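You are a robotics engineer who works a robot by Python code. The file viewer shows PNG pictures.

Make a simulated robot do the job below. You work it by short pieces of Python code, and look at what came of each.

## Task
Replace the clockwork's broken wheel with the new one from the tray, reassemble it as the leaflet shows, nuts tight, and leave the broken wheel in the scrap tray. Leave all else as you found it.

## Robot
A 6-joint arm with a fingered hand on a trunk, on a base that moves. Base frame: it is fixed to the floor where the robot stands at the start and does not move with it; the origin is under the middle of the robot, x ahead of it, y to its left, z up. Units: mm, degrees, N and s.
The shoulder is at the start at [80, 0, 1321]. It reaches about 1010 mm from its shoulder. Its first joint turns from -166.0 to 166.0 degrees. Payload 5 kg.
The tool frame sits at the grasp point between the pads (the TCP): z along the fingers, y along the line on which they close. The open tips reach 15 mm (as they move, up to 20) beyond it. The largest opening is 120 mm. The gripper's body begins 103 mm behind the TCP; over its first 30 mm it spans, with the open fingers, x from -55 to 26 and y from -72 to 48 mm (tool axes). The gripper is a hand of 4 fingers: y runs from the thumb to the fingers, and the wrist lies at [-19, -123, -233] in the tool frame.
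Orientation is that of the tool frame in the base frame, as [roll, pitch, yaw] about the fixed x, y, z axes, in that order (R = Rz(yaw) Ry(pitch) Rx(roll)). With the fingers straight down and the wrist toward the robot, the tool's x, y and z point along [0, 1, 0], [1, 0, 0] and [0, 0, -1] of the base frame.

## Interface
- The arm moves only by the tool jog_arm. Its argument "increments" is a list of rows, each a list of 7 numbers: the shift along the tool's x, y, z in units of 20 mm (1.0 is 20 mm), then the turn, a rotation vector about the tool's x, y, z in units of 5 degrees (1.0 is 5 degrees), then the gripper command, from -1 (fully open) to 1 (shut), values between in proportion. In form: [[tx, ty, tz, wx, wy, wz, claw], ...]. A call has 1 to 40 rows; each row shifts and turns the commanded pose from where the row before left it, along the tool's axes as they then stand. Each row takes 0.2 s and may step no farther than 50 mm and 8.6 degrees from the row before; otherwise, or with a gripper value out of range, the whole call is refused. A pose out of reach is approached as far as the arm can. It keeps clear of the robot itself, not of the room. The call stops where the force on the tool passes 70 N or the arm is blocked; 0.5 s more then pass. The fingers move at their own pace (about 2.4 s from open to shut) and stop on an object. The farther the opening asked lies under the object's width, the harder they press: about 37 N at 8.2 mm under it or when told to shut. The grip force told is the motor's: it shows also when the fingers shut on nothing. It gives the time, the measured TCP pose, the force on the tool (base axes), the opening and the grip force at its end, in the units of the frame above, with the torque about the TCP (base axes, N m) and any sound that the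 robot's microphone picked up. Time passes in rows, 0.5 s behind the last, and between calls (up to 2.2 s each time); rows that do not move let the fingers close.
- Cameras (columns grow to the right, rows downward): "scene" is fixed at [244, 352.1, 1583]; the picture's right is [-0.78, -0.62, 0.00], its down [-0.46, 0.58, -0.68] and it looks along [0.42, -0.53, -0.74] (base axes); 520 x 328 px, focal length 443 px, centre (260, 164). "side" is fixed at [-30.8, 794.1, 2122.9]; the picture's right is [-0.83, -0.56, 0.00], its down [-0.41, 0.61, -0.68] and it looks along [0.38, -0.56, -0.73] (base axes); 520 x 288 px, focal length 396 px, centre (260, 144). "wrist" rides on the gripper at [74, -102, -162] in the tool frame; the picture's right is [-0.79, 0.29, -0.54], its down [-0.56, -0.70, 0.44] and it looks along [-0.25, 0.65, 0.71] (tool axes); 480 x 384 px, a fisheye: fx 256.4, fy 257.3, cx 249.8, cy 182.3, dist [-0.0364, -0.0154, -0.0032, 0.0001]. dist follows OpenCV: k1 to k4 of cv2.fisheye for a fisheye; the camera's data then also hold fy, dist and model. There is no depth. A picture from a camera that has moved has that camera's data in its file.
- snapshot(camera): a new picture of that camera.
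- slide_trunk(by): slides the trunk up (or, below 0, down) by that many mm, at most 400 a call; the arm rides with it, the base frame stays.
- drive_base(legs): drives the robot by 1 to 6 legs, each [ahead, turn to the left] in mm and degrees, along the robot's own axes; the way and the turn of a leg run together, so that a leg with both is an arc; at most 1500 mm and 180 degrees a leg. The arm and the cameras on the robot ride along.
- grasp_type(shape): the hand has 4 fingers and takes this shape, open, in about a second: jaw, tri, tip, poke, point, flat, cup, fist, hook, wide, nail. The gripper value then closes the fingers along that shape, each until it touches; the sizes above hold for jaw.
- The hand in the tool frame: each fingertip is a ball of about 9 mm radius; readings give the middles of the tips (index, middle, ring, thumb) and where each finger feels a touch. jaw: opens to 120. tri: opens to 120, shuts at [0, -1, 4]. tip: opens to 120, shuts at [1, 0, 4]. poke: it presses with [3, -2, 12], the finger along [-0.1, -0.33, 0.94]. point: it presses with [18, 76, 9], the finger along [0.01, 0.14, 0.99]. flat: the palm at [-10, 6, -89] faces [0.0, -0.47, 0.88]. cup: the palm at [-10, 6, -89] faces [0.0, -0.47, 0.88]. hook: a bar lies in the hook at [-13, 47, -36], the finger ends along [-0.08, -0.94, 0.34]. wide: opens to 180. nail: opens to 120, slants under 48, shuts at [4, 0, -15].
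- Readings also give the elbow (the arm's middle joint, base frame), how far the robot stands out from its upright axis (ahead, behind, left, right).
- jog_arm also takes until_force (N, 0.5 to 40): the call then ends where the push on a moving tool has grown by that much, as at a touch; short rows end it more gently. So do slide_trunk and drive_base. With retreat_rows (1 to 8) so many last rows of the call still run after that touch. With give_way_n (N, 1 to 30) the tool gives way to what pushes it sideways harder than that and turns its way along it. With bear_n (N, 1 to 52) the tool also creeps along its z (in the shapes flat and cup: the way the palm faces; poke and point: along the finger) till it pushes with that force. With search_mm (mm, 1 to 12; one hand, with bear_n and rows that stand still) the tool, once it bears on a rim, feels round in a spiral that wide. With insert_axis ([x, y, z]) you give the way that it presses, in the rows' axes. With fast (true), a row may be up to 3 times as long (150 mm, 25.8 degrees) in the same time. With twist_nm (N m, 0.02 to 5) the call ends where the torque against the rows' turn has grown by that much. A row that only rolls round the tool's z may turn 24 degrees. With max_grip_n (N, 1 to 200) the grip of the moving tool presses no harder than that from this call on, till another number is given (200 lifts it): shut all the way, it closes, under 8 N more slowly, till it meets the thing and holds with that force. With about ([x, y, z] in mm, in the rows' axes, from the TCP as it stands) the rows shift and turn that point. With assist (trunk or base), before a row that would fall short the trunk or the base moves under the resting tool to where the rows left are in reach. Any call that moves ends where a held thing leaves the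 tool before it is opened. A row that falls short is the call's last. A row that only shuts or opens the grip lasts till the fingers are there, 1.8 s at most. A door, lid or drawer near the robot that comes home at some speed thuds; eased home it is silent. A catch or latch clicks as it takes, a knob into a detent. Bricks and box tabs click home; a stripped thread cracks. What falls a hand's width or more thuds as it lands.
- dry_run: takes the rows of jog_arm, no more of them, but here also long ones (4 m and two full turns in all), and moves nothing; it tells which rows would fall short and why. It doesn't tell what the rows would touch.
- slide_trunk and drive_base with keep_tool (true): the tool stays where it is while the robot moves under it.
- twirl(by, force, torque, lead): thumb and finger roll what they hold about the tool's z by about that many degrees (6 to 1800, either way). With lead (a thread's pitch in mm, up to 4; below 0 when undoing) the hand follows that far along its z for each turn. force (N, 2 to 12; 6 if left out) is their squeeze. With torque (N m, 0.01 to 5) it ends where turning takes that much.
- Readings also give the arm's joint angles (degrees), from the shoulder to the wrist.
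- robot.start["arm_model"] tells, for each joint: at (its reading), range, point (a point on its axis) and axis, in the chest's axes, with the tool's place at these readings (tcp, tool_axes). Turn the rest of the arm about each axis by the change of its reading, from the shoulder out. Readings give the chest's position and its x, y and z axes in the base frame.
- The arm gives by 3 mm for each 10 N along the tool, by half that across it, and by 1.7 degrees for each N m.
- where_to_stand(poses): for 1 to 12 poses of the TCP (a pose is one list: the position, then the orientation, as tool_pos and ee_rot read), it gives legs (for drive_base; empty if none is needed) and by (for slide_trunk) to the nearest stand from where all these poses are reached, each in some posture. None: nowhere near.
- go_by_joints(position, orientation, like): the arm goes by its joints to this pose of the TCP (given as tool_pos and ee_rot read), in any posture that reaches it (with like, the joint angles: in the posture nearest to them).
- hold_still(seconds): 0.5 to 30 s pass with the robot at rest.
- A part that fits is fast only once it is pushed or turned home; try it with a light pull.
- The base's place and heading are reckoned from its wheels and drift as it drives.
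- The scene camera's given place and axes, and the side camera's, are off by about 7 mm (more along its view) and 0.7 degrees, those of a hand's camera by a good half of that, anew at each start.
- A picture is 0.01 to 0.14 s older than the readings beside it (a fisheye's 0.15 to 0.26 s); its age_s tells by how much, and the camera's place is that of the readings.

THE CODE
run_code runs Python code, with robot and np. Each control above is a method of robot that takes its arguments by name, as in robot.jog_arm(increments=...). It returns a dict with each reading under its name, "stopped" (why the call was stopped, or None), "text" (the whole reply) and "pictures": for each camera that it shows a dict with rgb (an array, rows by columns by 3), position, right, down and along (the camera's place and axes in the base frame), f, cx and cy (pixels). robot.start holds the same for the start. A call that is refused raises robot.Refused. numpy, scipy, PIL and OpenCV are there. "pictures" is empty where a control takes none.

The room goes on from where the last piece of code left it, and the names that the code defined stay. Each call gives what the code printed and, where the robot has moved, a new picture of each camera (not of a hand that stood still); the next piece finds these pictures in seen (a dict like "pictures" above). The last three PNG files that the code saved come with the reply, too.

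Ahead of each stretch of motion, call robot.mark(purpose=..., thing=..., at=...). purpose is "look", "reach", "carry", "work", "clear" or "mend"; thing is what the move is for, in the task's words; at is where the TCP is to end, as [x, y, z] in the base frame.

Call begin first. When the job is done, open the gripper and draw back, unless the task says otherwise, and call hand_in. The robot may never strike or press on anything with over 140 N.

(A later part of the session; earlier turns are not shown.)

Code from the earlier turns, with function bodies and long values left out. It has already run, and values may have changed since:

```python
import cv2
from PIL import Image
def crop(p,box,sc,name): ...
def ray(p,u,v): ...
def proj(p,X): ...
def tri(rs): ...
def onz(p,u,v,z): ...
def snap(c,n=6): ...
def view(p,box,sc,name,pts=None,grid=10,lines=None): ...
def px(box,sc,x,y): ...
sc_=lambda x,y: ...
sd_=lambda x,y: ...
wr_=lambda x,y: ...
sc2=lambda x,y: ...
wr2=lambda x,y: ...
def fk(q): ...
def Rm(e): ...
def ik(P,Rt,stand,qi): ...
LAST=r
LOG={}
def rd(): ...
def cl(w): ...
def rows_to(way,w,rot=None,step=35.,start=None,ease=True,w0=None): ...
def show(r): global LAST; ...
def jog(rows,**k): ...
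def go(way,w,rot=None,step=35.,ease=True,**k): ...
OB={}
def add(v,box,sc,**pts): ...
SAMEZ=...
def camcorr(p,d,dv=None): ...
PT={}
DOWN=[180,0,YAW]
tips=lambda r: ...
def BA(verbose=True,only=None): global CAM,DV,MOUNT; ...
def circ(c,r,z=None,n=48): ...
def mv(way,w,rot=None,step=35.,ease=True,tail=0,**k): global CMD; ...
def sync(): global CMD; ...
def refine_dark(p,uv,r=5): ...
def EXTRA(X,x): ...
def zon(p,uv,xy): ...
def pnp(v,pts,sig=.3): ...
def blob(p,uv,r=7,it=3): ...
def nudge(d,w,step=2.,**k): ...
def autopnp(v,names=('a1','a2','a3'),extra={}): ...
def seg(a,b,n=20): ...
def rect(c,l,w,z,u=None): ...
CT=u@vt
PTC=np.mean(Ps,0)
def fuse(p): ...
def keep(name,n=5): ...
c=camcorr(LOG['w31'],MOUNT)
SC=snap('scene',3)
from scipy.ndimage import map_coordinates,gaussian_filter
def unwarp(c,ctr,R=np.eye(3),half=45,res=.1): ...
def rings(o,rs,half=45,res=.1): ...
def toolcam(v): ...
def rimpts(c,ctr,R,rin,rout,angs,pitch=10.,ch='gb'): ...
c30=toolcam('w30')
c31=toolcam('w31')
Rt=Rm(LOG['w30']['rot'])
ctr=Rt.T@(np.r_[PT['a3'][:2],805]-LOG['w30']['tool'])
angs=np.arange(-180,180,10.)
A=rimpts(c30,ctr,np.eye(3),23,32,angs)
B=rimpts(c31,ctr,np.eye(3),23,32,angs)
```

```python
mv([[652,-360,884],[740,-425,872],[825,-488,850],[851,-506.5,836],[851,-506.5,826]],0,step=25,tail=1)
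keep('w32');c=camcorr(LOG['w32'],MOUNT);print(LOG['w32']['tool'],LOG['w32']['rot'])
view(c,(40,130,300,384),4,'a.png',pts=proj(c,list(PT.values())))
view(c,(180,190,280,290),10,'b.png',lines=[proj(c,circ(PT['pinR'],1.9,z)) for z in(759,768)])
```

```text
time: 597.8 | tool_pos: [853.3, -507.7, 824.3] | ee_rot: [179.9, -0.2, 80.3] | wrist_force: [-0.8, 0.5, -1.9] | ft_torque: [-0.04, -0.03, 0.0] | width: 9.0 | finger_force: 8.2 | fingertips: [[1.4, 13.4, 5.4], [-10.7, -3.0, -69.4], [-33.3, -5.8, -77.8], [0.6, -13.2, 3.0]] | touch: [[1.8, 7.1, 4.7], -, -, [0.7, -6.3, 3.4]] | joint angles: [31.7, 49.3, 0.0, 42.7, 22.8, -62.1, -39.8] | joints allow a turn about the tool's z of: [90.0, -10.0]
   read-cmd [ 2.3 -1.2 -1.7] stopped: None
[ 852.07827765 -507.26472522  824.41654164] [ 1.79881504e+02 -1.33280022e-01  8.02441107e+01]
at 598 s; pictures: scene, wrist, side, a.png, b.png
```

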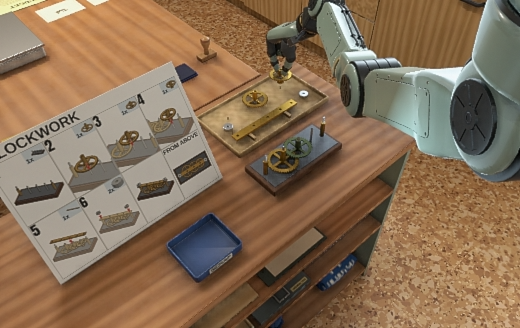

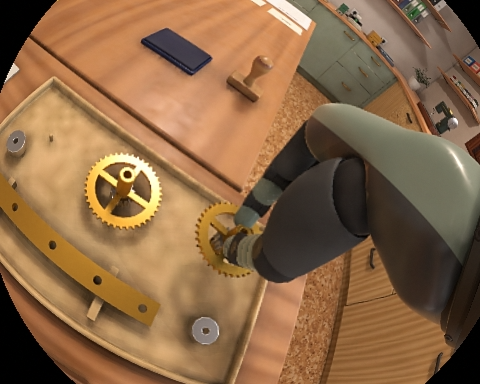

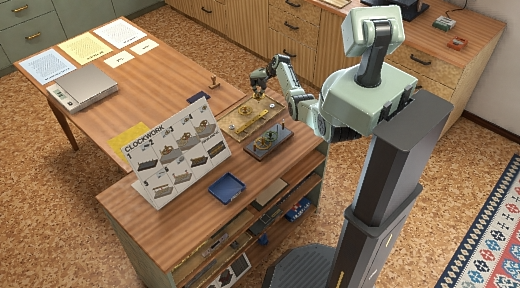

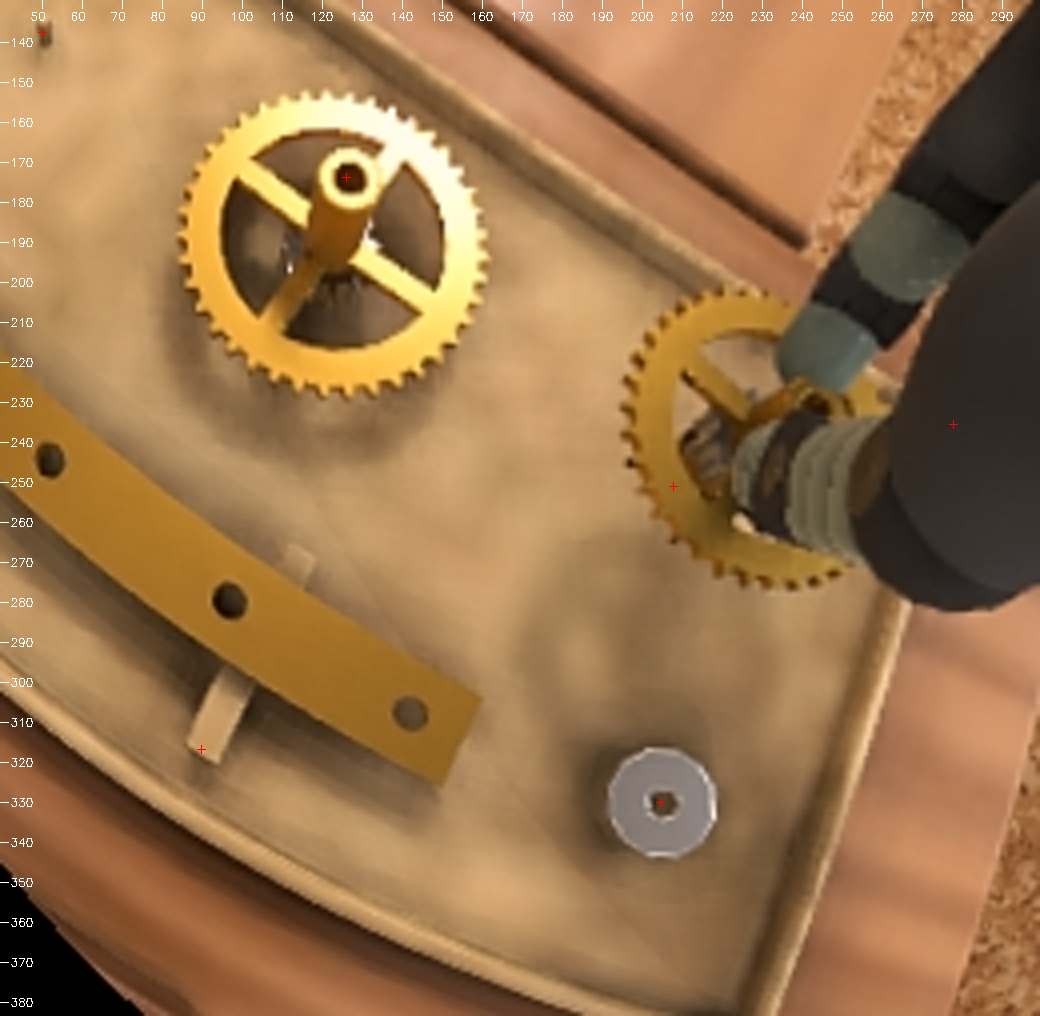

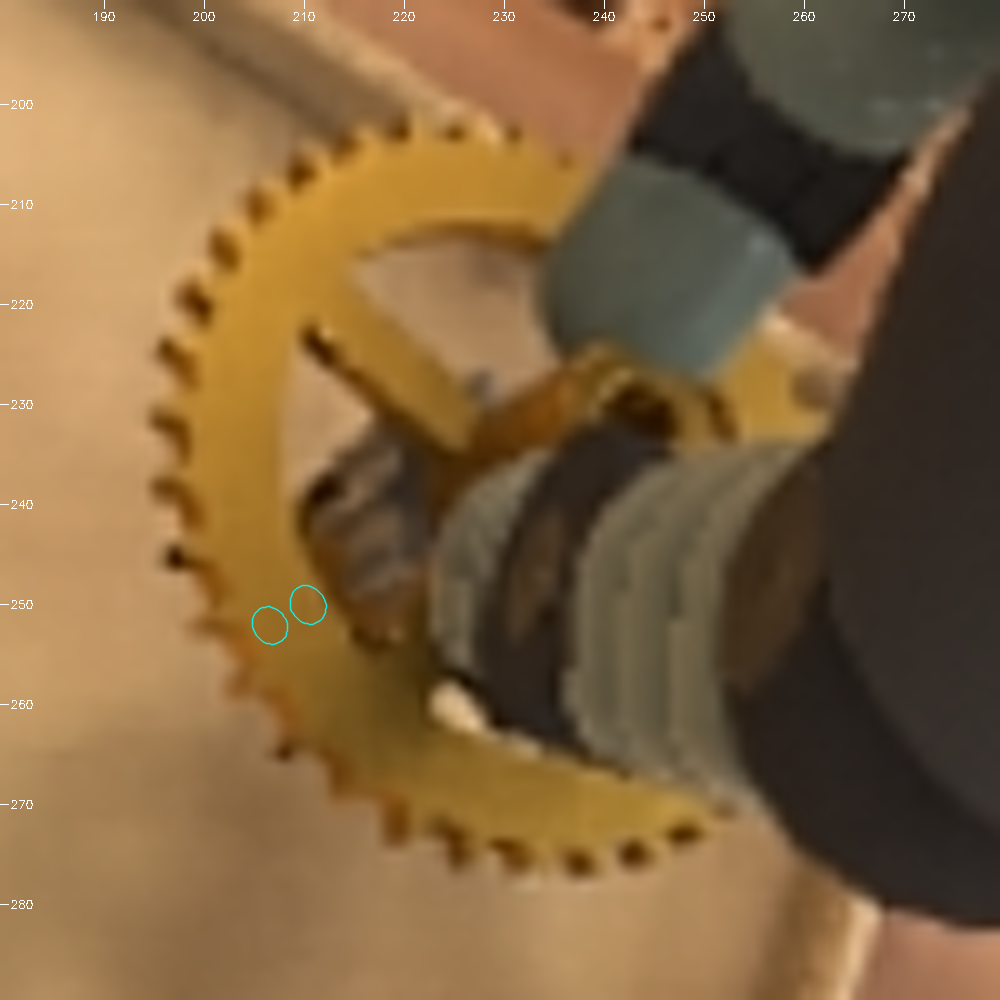

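```python
add('w32',(40,130),4,new=(349,177),nutRt=(662,802),pinL=(44,36),bh2=(50,460),bh3=(229,600),bhR=(410,714))
add('w27',(100,100),4,nutRt=(1030,785),nutLt=(284,122),pinL=(428,128),bhL=(144,244),bh1=(390,417),bh2=(608,561),bhR=(903,734))
add('w28',(60,110),5,bh1=(765,95),bh2=(920,205))
OB[('nutLt','w20')]=px((120,120),4,490,459);OB[('nutLt','w21')]=px((60,60),4,662,217)
SAMEZ+= [['bhL','bh1','bh2','bh3','bhR'],['nutLt','nutRt']]
BA(only=['new','pinR','pinL','nutRt','nutLt','bhL','bh1','bh2','bh3','bhR'])
print(LOG['w32']['tool']+DV['w32'][:3])
def centroid(p,uv,r,dark=True,it=4):
    g=p['rgb'].astype(float).mean(2);u,v=uv;Y,X=np.mgrid[:g.shape[0],:g.shape[1]]
    for i in range(it):
        d=np.hypot(X-u,Y-v);ring=(d>r-.8)&(d<r+.8);m=d<=r-.5
        A=np.c_[np.ones(ring.sum()),X[ring]-u,Y[ring]-v];k=np.linalg.lstsq(A,g[ring],rcond=None)[0]
        bg=k[0]+k[1]*(X-u)+k[2]*(Y-v);dd=(bg-g)*m;w=np.clip(dd/dd.max()*2.5-.5,0,1)*m
        u,v=(w*X).sum()/w.sum(),(w*Y).sum()/w.sum()
    return np.array([u,v])
def traypnp(v,names):
    p=camcorr(LOG[v],MOUNT);pts={}
    for k in names:
        uv=proj(p,PT[k])[0];s=256/np.linalg.norm(PT[k]-p['position'])
        pts[k]=blob(p,uv,r=4*s+2.8,it=5) if k.startswith('bh') else centroid(p,uv,r=(4.7 if k=='new' else 6.5)*s)
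    return pnp(v,pts)
traypnp('w32',['new','nutRt','bh2','bh3','bhR'])
mv([850.9,-506.4,815],0,step=2,ease=False,tail=1,until_force=2)
keep('w33');c=traypnp('w33',['new','nutRt','bh2','bh3','bhR']);print(LOG['w33']['rot'])
view(c,(180,190,280,290),10,'b.png',lines=[proj(c,circ(PT['pinR'],1.9,z)) for z in(759,768)])
```

```text
bh1 [ 800.6 -319.1  774.3] [0.6 0.5 0.9]
bh2 [ 792.  -369.5  774.3] [0.5 0.4 0.9]
bh3 [ 784.3 -415.6  774.3] [0.5 0.5 0.9]
bhL [ 809.9 -263.7  774.3] [0.7 0.5 0.9]
bhR [ 777.2 -457.2  774.4] [0.5 0.5 0.9]
new [ 867.3 -406.8  802.5] [0.5 0.4 0.9]
nutLt [ 854.5 -276.2  771.8] [0.7 0.5 1. ]
nutRt [ 774.6 -515.3  771.9] [0.5 0.6 1. ]
pinL [ 883.3 -308.1  762.3] [0.7 0.5 0.9]
pinR [ 851.5 -505.4  762.3] [0.7 0.6 0.9]
mount [ 4.37  3.33  3.88  0.11  0.07 -0.19] [0.53 0.53 0.69 0.08 0.08 0.08] cost 93.5 292
{'w21': [0.64, 0.58, 0.1, 0.12, -0.04, -0.13], 'w28': [-0.31, -0.19, 1.35, -0.1, -0.11, 0.3], 'w32': [-0.02, 0.31, 0.17, 0.08, -0.02, 0.03], 'w27': [-0.06, 0.08, -0.44, 0.06, -0.01, -0.0]}
{'w0': {'trNR': [0.7, -1.2]}, 'w2': {'trFL': [-0.3, 0.7]}, 'w1': {'trNR': [1.4, -0.5], 'trNL': [-0.2, -0.8]}, 'w5': {'trNR': [0.1, 1.1]}, 'w8': {'plNL': [-0.3, 0.7]}, 'w13': {'rL': [0.7, 0.8]}, 'w32': {'pinL': [-0.1, -0.8]}, 'tipw2': array([-2. ,  2.4]), 'tipw3': array([-0.1,  1. ])}
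[ 852.05656658 -506.9524761   824.58387784]
pnp w32 dv [ 0.13  0.5   0.09  0.03 -0.01  0.05] true [ 852.2 -506.8  824.5] res [[-0.2, -0.1], [-0.2, -0.1], [-0.1, -0.0], [0.1, -0.1], [0.3, 0.2]]
time: 599.3 | tool_pos: [849.3, -506.8, 812.8] | ee_rot: [179.8, -0.2, 80.2] | wrist_force: [0.3, -0.3, -1.0] | ft_torque: [0.0, -0.01, -0.01] | width: 9.0 | finger_force: 7.9 | fingertips: [[1.4, 13.4, 5.4], [-10.7, -3.0, -69.4], [-33.3, -5.8, -77.8], [0.6, -13.2, 3.0]] | touch: [[0.9, 6.5, 5.3], -, -, [0.8, -6.1, 3.9]] | joint angles: [31.8, 49.1, 0.0, 40.9, 23.2, -60.3, -40.8] | joints allow a turn about the tool's z of: [80.0, -10.0]
   read-cmd [-1.6 -0.4 -2.2] stopped: None
pnp w33 dv [ 0.93  0.29  0.63  0.01 -0.01  0.02] true [ 850.5 -507.   813.4] res [[-0.3, -0.2], [-0.0, 0.1], [0.0, -0.1], [0.0, -0.1], [0.4, 0.0]]
[ 1.79855574e+02 -1.47372618e-01  8.02244907e+01]
at 599 s; pictures: scene, wrist, side, b.png
```

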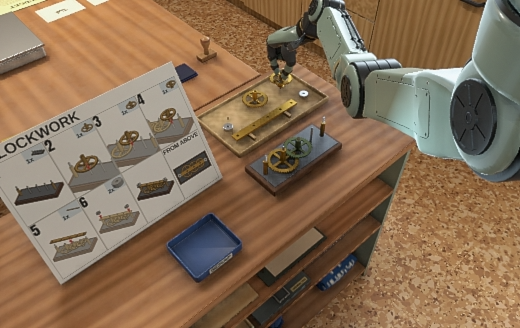

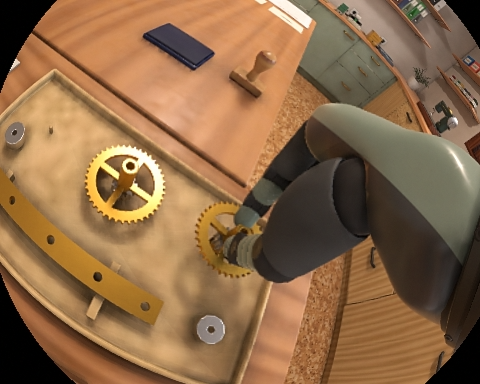

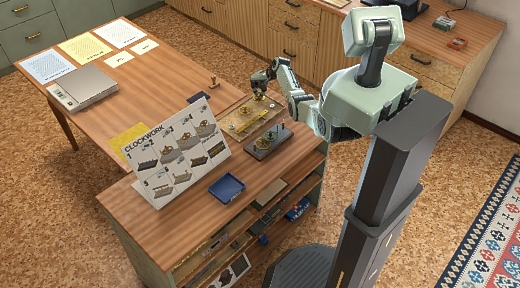

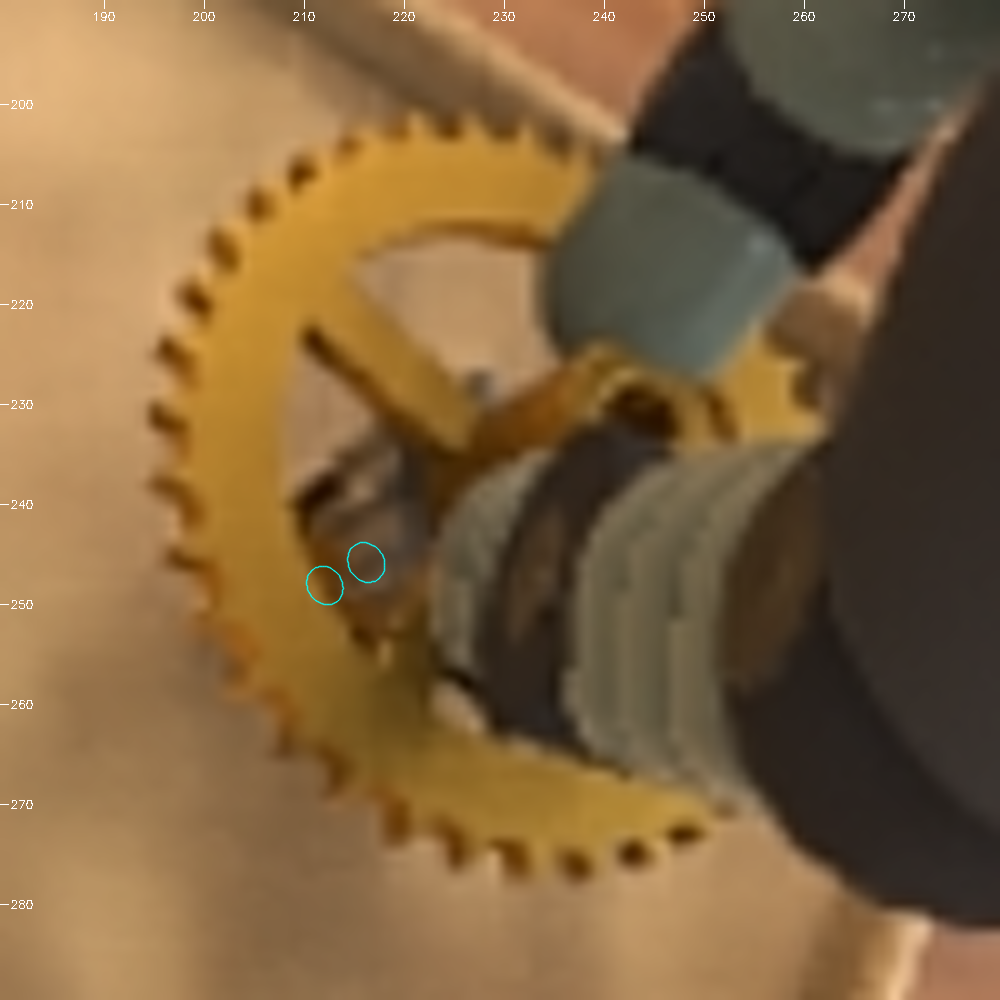

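```python
CMD=[np.array([850.5,-507.0,813.4]),np.array([179.85,-0.15,80.2])]
mv([[851.1,-506.5,812.9],[851.1,-506.5,797]],0,rot=[179.85,-0.15,80.2],step=.9,ease=False,until_force=2.5)
keep('w34');c=traypnp('w34',['new','nutRt','bh2','bh3','bhR']);print(LOG['w34']['rot'])
view(c,(180,190,280,290),10,'b.png',lines=[proj(c,circ(PT['pinR'],1.9,z)) for z in(759,768)])
```

```text
time: 603.2 | tool_pos: [851.1, -507.0, 801.6] | ee_rot: [179.8, -0.1, 80.2] | wrist_force: [-0.7, 0.5, -0.3] | ft_torque: [0.01, 0.01, 0.02] | width: 8.7 | finger_force: 7.8 | fingertips: [[1.4, 13.4, 5.4], [-10.7, -3.0, -69.4], [-33.3, -5.8, -77.8], [1.1, -14.2, 3.2]] | touch: [[0.9, 7.4, 4.5], -, -, [1.6, -6.6, 3.1]] | joint angles: [31.7, 49.9, 0.0, 37.6, 23.8, -57.9, -41.8] | joints allow a turn about the tool's z of: [80.0, -10.0] | stopped in row 17: the force on the tool changed by as much as was asked; the commanded pose now lies on the row's line, as far along as the tool got
   read-cmd [0. 0. 0.] stopped: stopped in row 17: the force on the tool changed by as much as was asked; the commanded pose now lies on the row's line, as far along as the tool got
pnp w34 dv [ 0.43  0.42 -0.42 -0.02 -0.02  0.02] true [ 851.9 -506.8  801.7] res [[-0.2, 0.1], [-0.1, -0.1], [0.0, -0.1], [-0.0, -0.2], [0.3, 0.1]]
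[ 1.79842697e+02 -9.95995972e-02  8.02183312e+01]
at 603 s; pictures: scene, wrist, side, b.png
```

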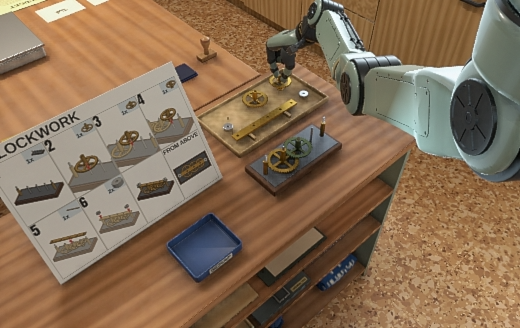

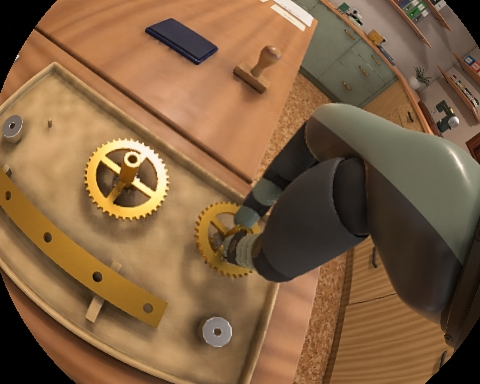

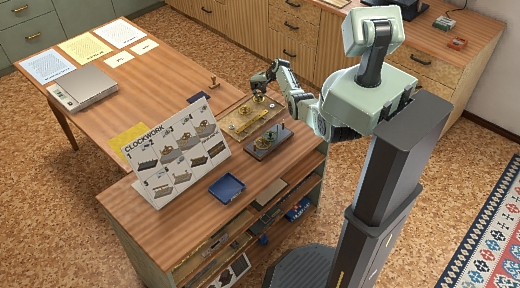

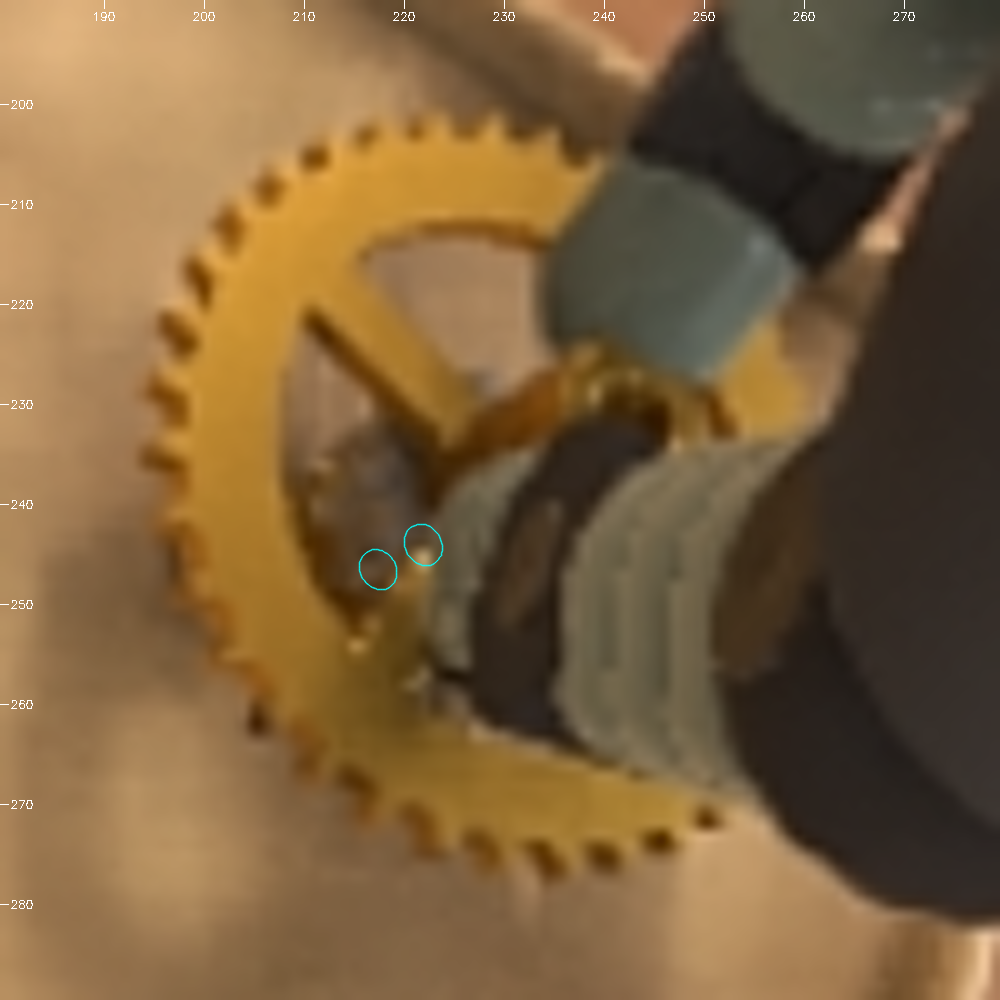

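```python
robot.mark(purpose="clear",thing="top wheel",at=[851.5,-506.8,830])
jog([[0,0,0,0,0,0,cl(25)]])
keep('w35');c35=traypnp('w35',['new','nutRt','bh2','bh3','bhR'])
view(c35,(180,190,280,290),10,'b.png',lines=[proj(c35,circ(PT['pinR'],6.5,802.6))])
CMD=[np.array([851.7,-506.8,801.5]),np.array([179.85,-0.1,80.2])]
robot.mark(purpose="reach",thing="broken wheel",at=[652.6,-310,817])
mv([[851.7,-506.8,826],[825,-482,850],[730,-385,864],[665,-322,860],[652.6,-310,850],[652.6,-310,838]],25,step=28,tail=1)
keep('w36');c=camcorr(LOG['w36'],MOUNT);print(LOG['w36']['tool'],LOG['w36']['rot'])
L=[proj(c,circ(PT[k],r,z)) for k in('a1','a2') for r,z in((6.5,821),)]
view(c,(120,150,290,310),7,'a.png',lines=L,pts=proj(c,tips(LAST)[[0,3]]))
```

```text
time: 604.7 | tool_pos: [851.1, -507.1, 801.4] | ee_rot: [179.8, -0.1, 80.2] | wrist_force: [0.3, 0.9, -0.2] | mean force: [-0.05, 0.01, 0.07] | ft_torque: [-0.01, -0.01, -0.02] | width: 23.7 | finger_force: 0.1 | fingertips: [[1.1, 22.0, 5.6], [-10.9, -4.4, -61.3], [-32.6, -8.8, -66.8], [0.6, -22.8, 4.0]] | joint angles: [31.7, 49.9, 0.0, 37.6, 23.8, -57.9, -41.9] | joints allow a turn about the tool's z of: [80.0, -10.0]
pnp w35 dv [ 0.28  0.57 -0.41 -0.03 -0.02  0.02] true [ 851.7 -506.7  801.5] res [[-0.3, 0.1], [-0.2, -0.0], [0.0, -0.0], [0.0, -0.1], [0.3, 0.0]]
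time: 607.9 | tool_pos: [652.5, -309.5, 837.8] | ee_rot: [-180.0, 0.2, 80.0] | wrist_force: [1.2, -0.4, -0.5] | ft_torque: [0.02, 0.02, -0.01] | width: 23.7 | finger_force: 0.0 | fingertips: [[1.1, 22.0, 5.6], [-11.9, -3.8, -55.9], [-33.0, -9.0, -66.3], [0.6, -22.8, 4.0]] | joint angles: [31.2, 6.7, 0.0, 115.8, 19.3, -90.4, -28.0] | joints allow a turn about the tool's z of: [100.0, -60.0]
   read-cmd [-0.1  0.5 -0.2] stopped: None
[ 652.20758556 -309.96709864  838.06650147] [-1.79995982e+02  1.65891108e-01  7.99538460e+01]
at 608 s; pictures: scene, wrist, side, b.png, a.png
```

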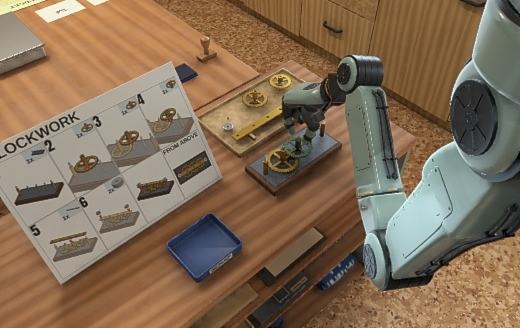

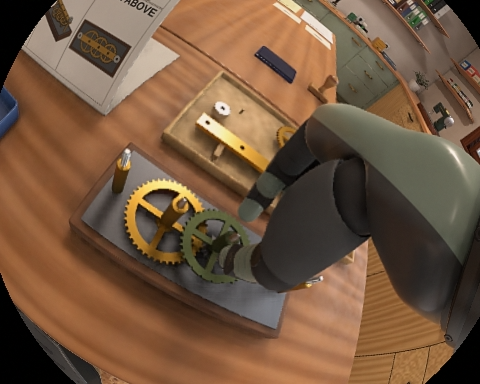

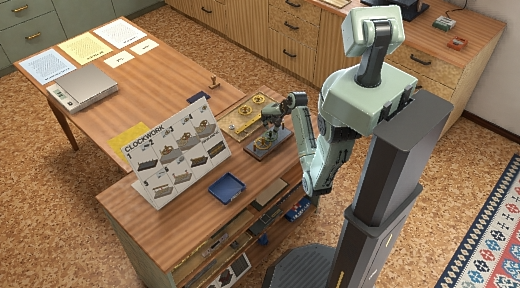

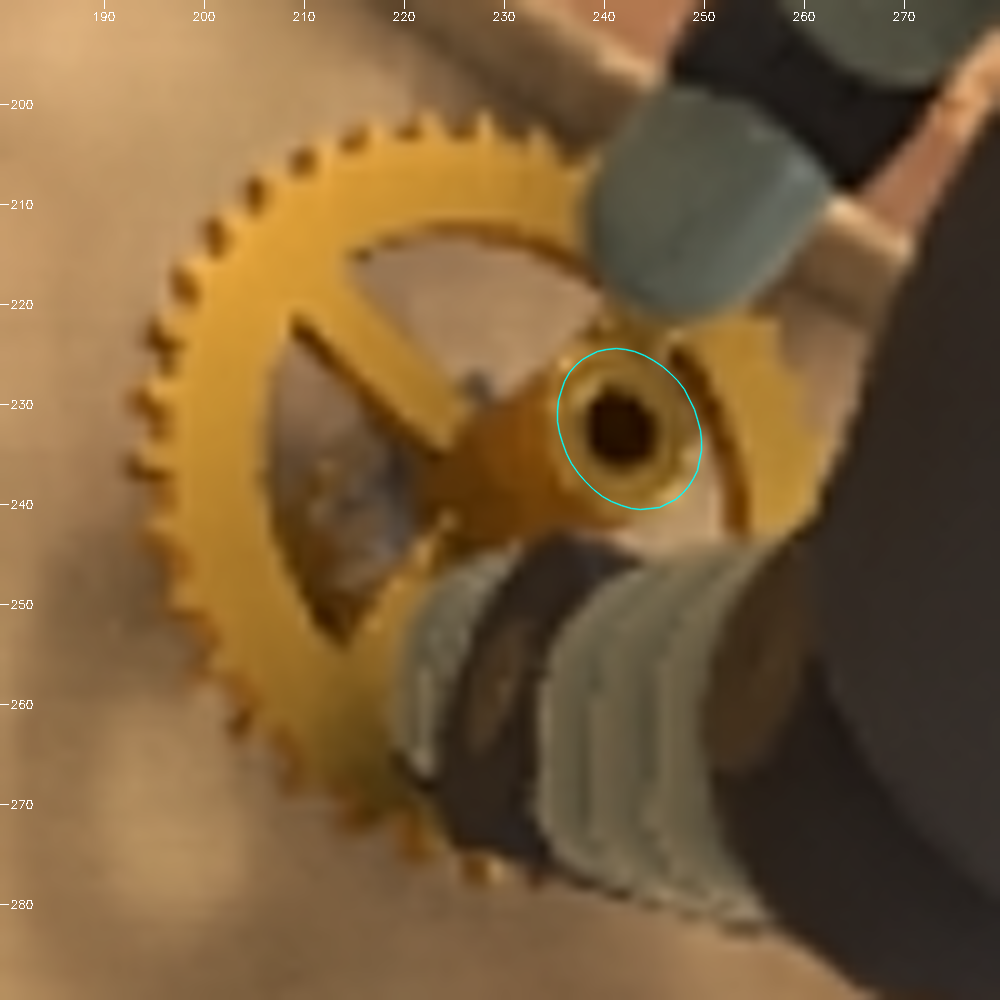

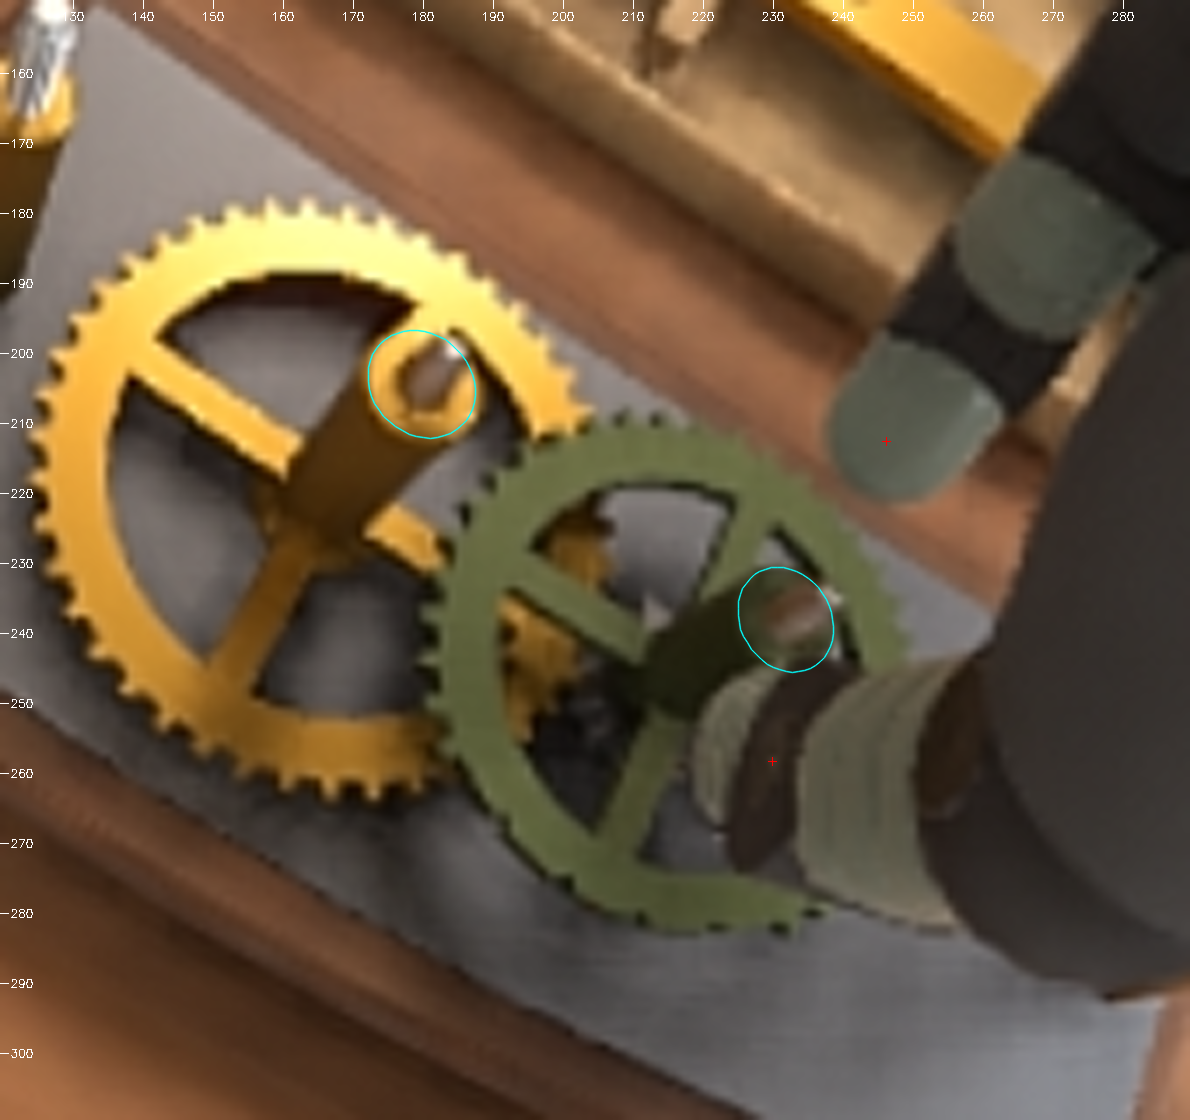

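```python
mv([652.7,-310.0,818.5],24,step=4,ease=False,until_force=3)
robot.mark(purpose="work",thing="broken wheel",at=[652.7,-310,818.5])
r=jog([[0,0,0,0,0,0,1]]*2,max_grip_n=8)
keep('w37');c=camcorr(LOG['w37'],MOUNT);print(LOG['w37']['tool'],LOG['w37']['rot'])
L=[proj(c,circ(PT[k],r,z)) for k in('a1','a2') for r,z in((6.5,821),)]
view(c,(120,150,290,310),7,'a.png',lines=L,pts=proj(c,tips(LAST)[[0,3]]))
if LAST['width']>5 and LAST['finger_force']>5:
    robot.mark(purpose="carry",thing="broken wheel",at=[650,30,802])
    mv([652.7,-310,879],0,step=5,ease=False,until_force=5)
    keep('w38');c=camcorr(LOG['w38'],MOUNT);view(c,(120,150,290,310),7,'b.png')
```

```text
time: 609.3 | tool_pos: [651.5, -308.0, 819.6] | ee_rot: [-180.0, 0.3, 80.0] | wrist_force: [-0.1, 0.3, 0.2] | ft_torque: [-0.02, 0.01, 0.01] | width: 23.1 | finger_force: 0.1 | fingertips: [[1.0, 20.4, 5.5], [-11.9, -3.8, -55.9], [-33.0, -9.0, -66.3], [0.6, -22.8, 4.0]] | joint angles: [31.2, 5.6, 0.0, 113.9, 19.4, -87.6, -29.0] | joints allow a turn about the tool's z of: [100.0, -60.0]
   read-cmd [-1.2  2.   1.1] stopped: None
time: 611.0 | tool_pos: [652.2, -309.0, 821.0] | ee_rot: [179.9, 0.3, 80.0] | wrist_force: [1.5, 0.2, -0.3] | mean force: [1.04, -0.03, 0.25] | ft_torque: [0.0, -0.05, 0.05] | width: 4.8 | finger_force: 8.2 | fingertips: [[2.2, 13.5, 6.3], [-11.5, -3.8, -63.8], [-33.0, -7.7, -72.9], [0.8, -14.8, 3.6]] | touch: [[0.1, 7.1, 6.2], -, -, [0.0, -6.5, 3.1]] | joint angles: [31.2, 5.6, 0.0, 113.9, 19.4, -87.5, -29.0] | joints allow a turn about the tool's z of: [100.0, -60.0]
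[ 652.71875131 -308.74008436  820.51076053] [179.93932583   0.23009501  80.00272486]
at 611 s; pictures: scene, wrist, side, a.png
```

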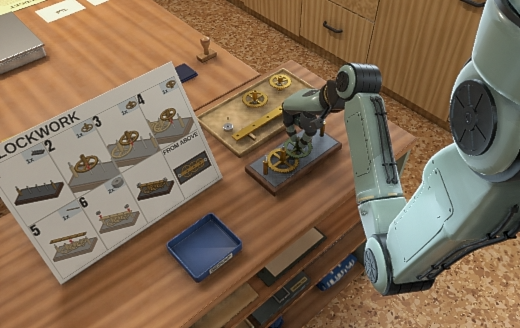

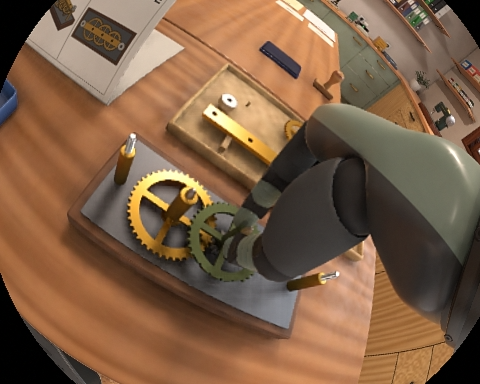

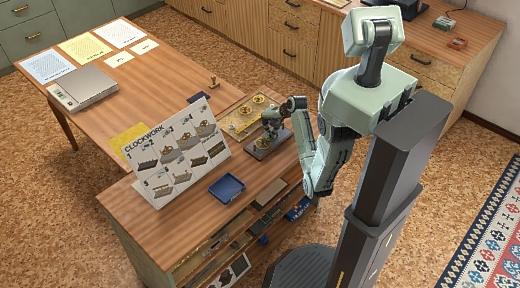

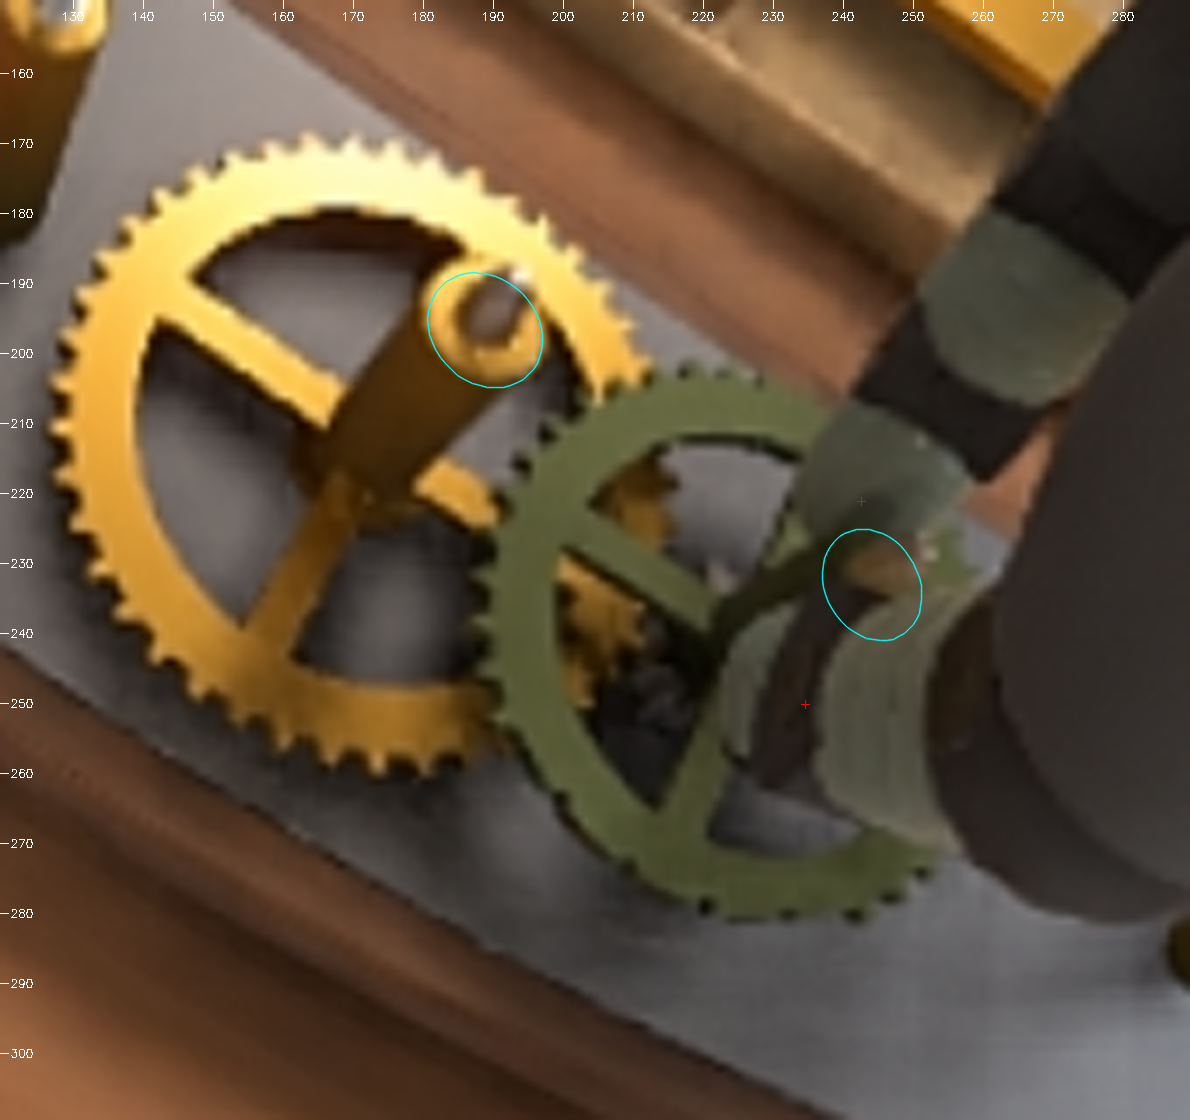

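```python
robot.mark(purpose="carry",thing="broken wheel",at=[655,28,802])
mv([653.2,-310,880],0,step=5,ease=False,until_force=5)
keep('w38');c=camcorr(LOG['w38'],MOUNT);view(c,(120,150,290,310),7,'b.png')
c15=camcorr(LOG['w15'],MOUNT)
cs=[((243,655),(127,53)),((68,778),(69,54)),((190,917),(67,126)),((366,772),(156,115))]
SCR=[]
for a,b in cs:
    X,e=tri([ray(CAM['scene'],*px((150,50),4,*a)),ray(c15,*b)]);print(X.round(),np.round(e,1))
    SCR.append(onz(CAM['scene'],*px((150,50),4,*a),778))
print(np.round(SCR),np.mean(SCR,0))
view(c15,(50,35,180,150),8,'a.png',pts=proj(c15,SCR))
```

```text
time: 613.9 | tool_pos: [652.5, -309.3, 880.1] | ee_rot: [-180.0, 0.3, 80.0] | wrist_force: [0.2, 0.1, -0.9] | ft_torque: [0.02, 0.02, 0.01] | width: 4.8 | finger_force: 7.5 | fingertips: [[2.5, 11.5, 6.1], [-10.9, -2.6, -68.5], [-33.7, -5.3, -77.3], [0.8, -14.8, 3.6]] | touch: [[-0.2, 6.1, 5.6], -, -, [0.1, -6.8, 4.2]] | joint angles: [31.2, 9.7, 0.0, 120.0, 19.4, -97.1, -25.6] | joints allow a turn about the tool's z of: [90.0, -50.0]
   read-cmd [-0.7  0.7  0.1] stopped: None
[654.  -1. 846.] [1.6 1.6]
[643.  91. 811.] [43.7 43.7]
[628.  64. 676.] [22.9 22.9]
[646. -41. 770.] [47.5 47.5]
[[694. -35. 778.]
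 [712.  80. 778.]
 [607.  99. 778.]
 [592. -19. 778.]] [651.07138186  31.39806663 778.        ]
at 614 s; pictures: scene, wrist, side, b.png, a.png
```

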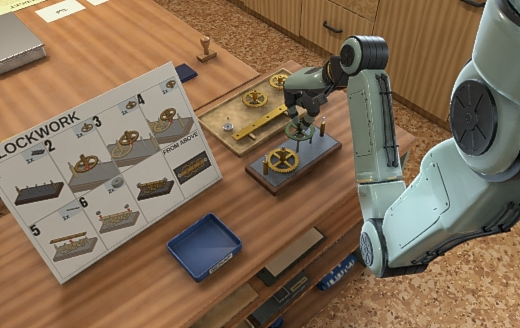

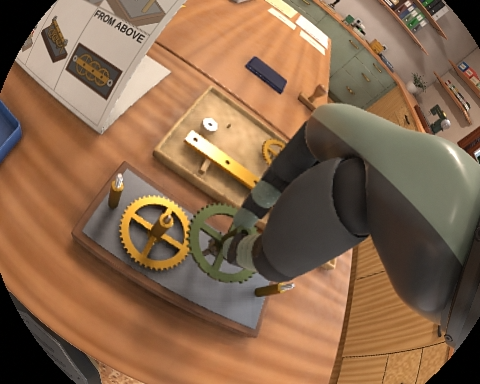

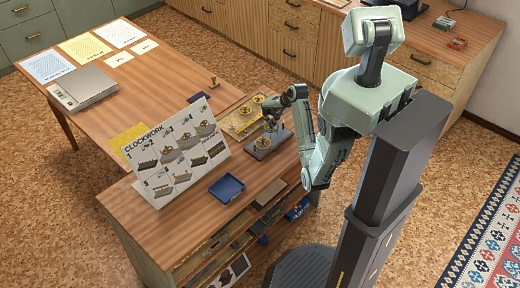

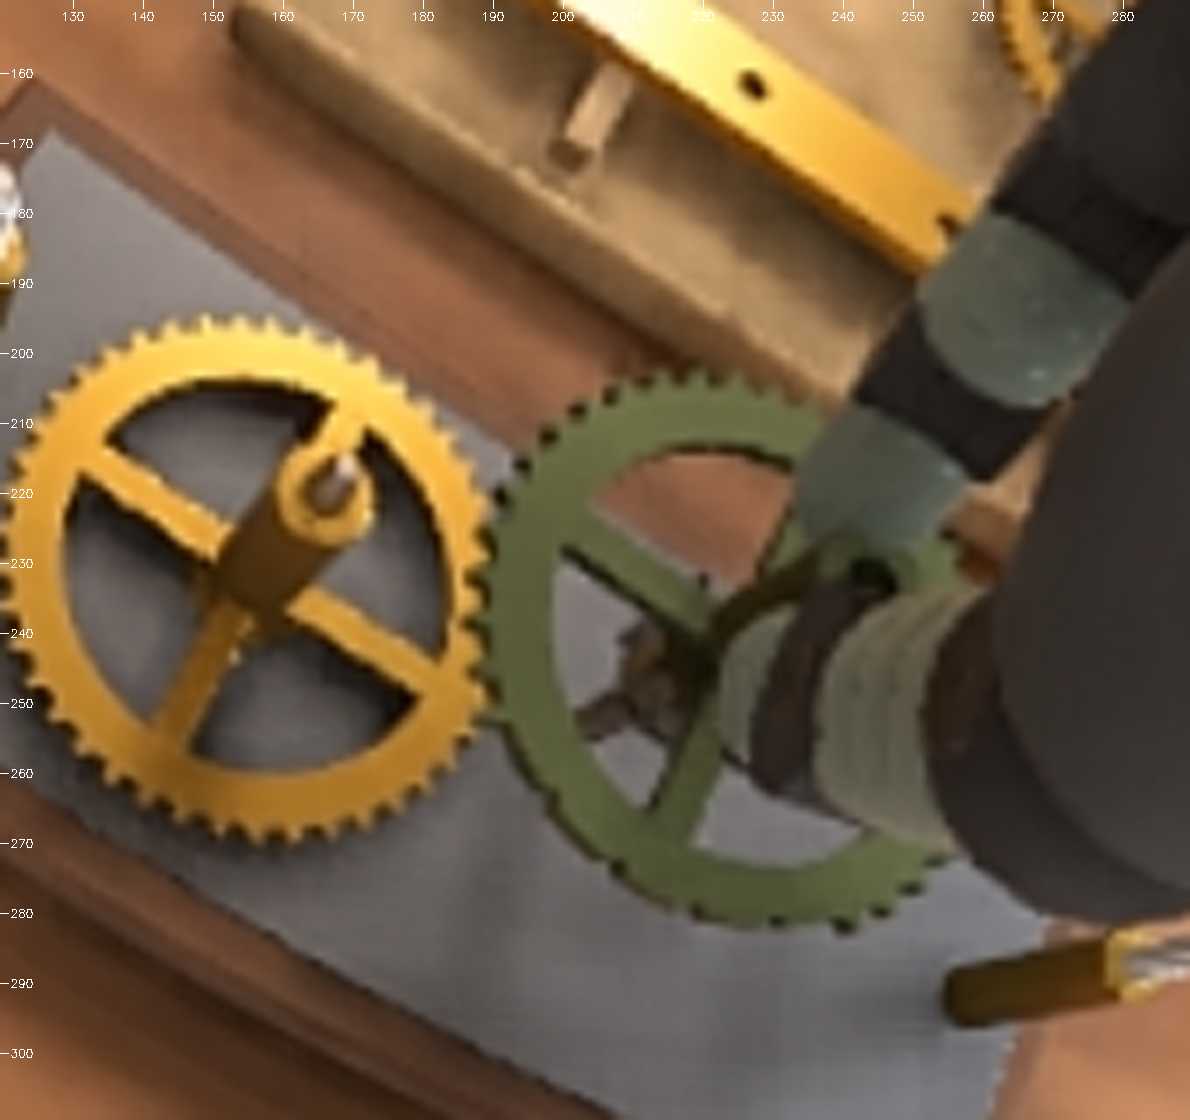

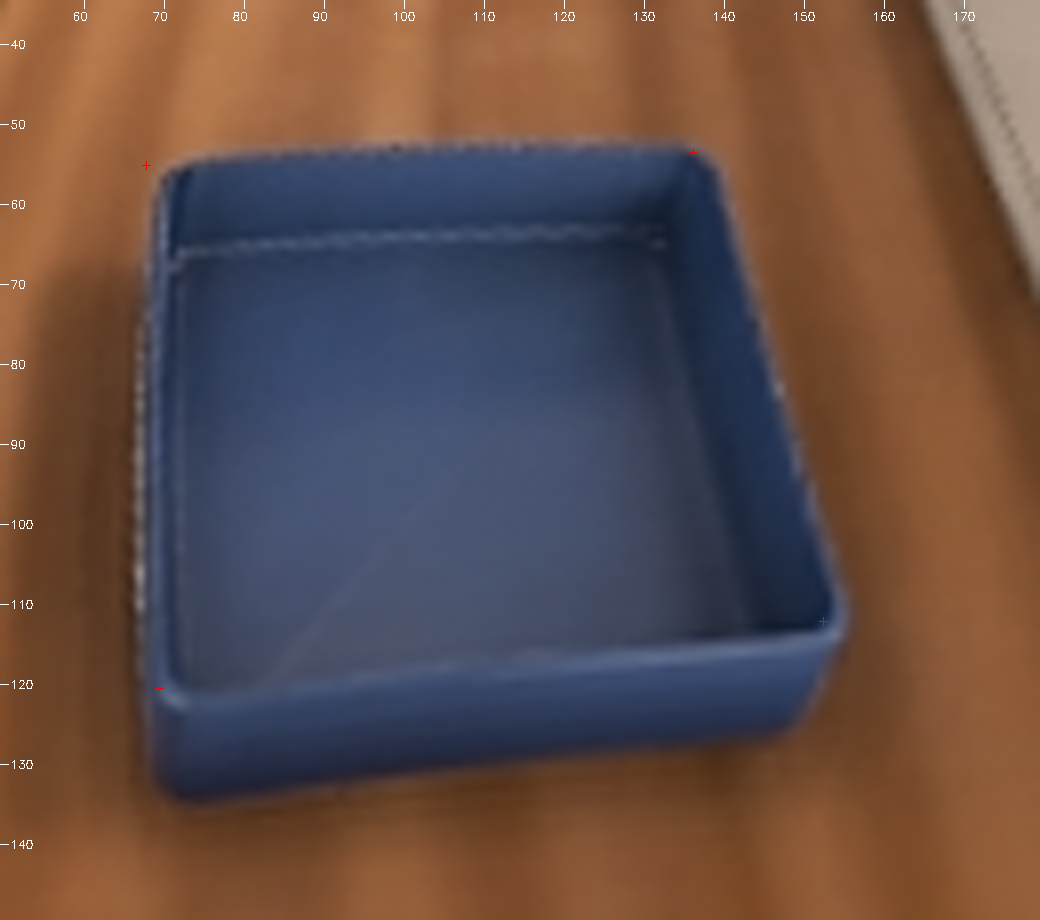

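```python
way=[[651,-302,891],[641,-230,896],[642,-120,888],[649,-10,860],[651.5,30,835],[651.5,30,810]]
rows=rows_to(way,0,DOWN,30,start=CMD);d=robot.dry_run(increments=rows);print(d['text'])
```

```text
every row is in reach
fingertips at the last pose, as now bent (base frame): [[663.0, 30.0, 804.0], [646.0, 20.0, 879.0], [641.0, -1.0, 888.0], [636.0, 33.0, 806.0]]
at 614 s; pictures: scene, wrist, side
```

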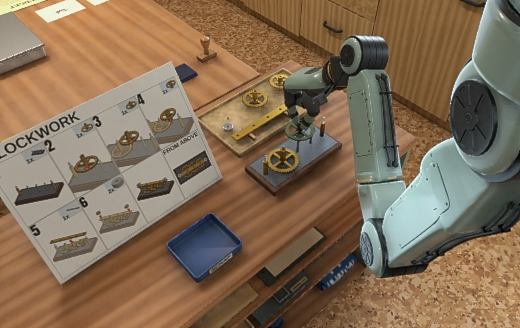

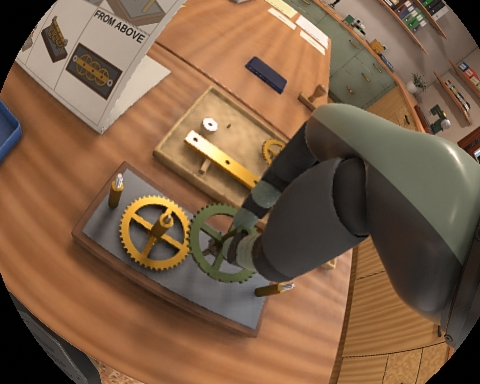

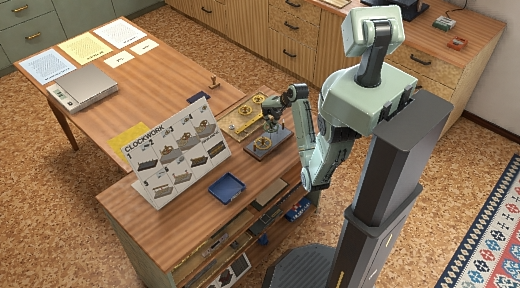

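```python
mv(way,0,step=30)
mv([651.5,30,793],0,step=1.3,ease=False,until_force=2.5)
keep('w39');c=camcorr(LOG['w39'],MOUNT);view(c,(130,150,310,330),6,'b.png')
```

```text
time: 617.5 | tool_pos: [648.7, 31.5, 808.6] | ee_rot: [-179.6, 0.0, 79.8] | wrist_force: [-0.4, 0.3, -0.5] | ft_torque: [0.0, -0.05, 0.02] | width: 4.8 | finger_force: 8.2 | fingertips: [[2.5, 11.5, 6.1], [-10.9, -2.6, -68.5], [-33.7, -5.3, -77.3], [0.8, -14.8, 3.6]] | touch: [[0.5, 6.2, 6.4], -, -, [-0.5, -7.0, 3.4]] | joint angles: [-25.9, -9.2, 0.0, 128.0, -13.9, -84.6, 20.6] | joints allow a turn about the tool's z of: [50.0, -100.0]
   read-cmd [-2.8  1.5 -1.4] stopped: None
time: 620.5 | tool_pos: [650.5, 30.7, 798.4] | ee_rot: [-179.6, 0.0, 79.9] | wrist_force: [-1.2, -0.5, 0.6] | ft_torque: [0.0, 0.0, 0.02] | width: 7.8 | finger_force: 7.8 | fingertips: [[1.6, 11.4, 4.7], [-10.9, -2.6, -68.5], [-33.7, -5.3, -77.3], [0.4, -15.0, 3.8]] | touch: [[-0.3, 6.4, 4.9], -, -, [-0.4, -7.5, 3.1]] | joint angles: [-25.9, -9.5, 0.0, 126.4, -13.9, -82.8, 20.9] | joints allow a turn about the tool's z of: [60.0, -100.0] | stopped in row 12: the force on the tool changed by as much as was asked; the commanded pose now lies on the row's line, as far along as the tool got
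   read-cmd [0. 0. 0.] stopped: stopped in row 12: the force on the tool changed by as much as was asked; the commanded pose now lies on the row's line, as far along as the tool got
at 620 s; pictures: scene, wrist, side, b.png
```

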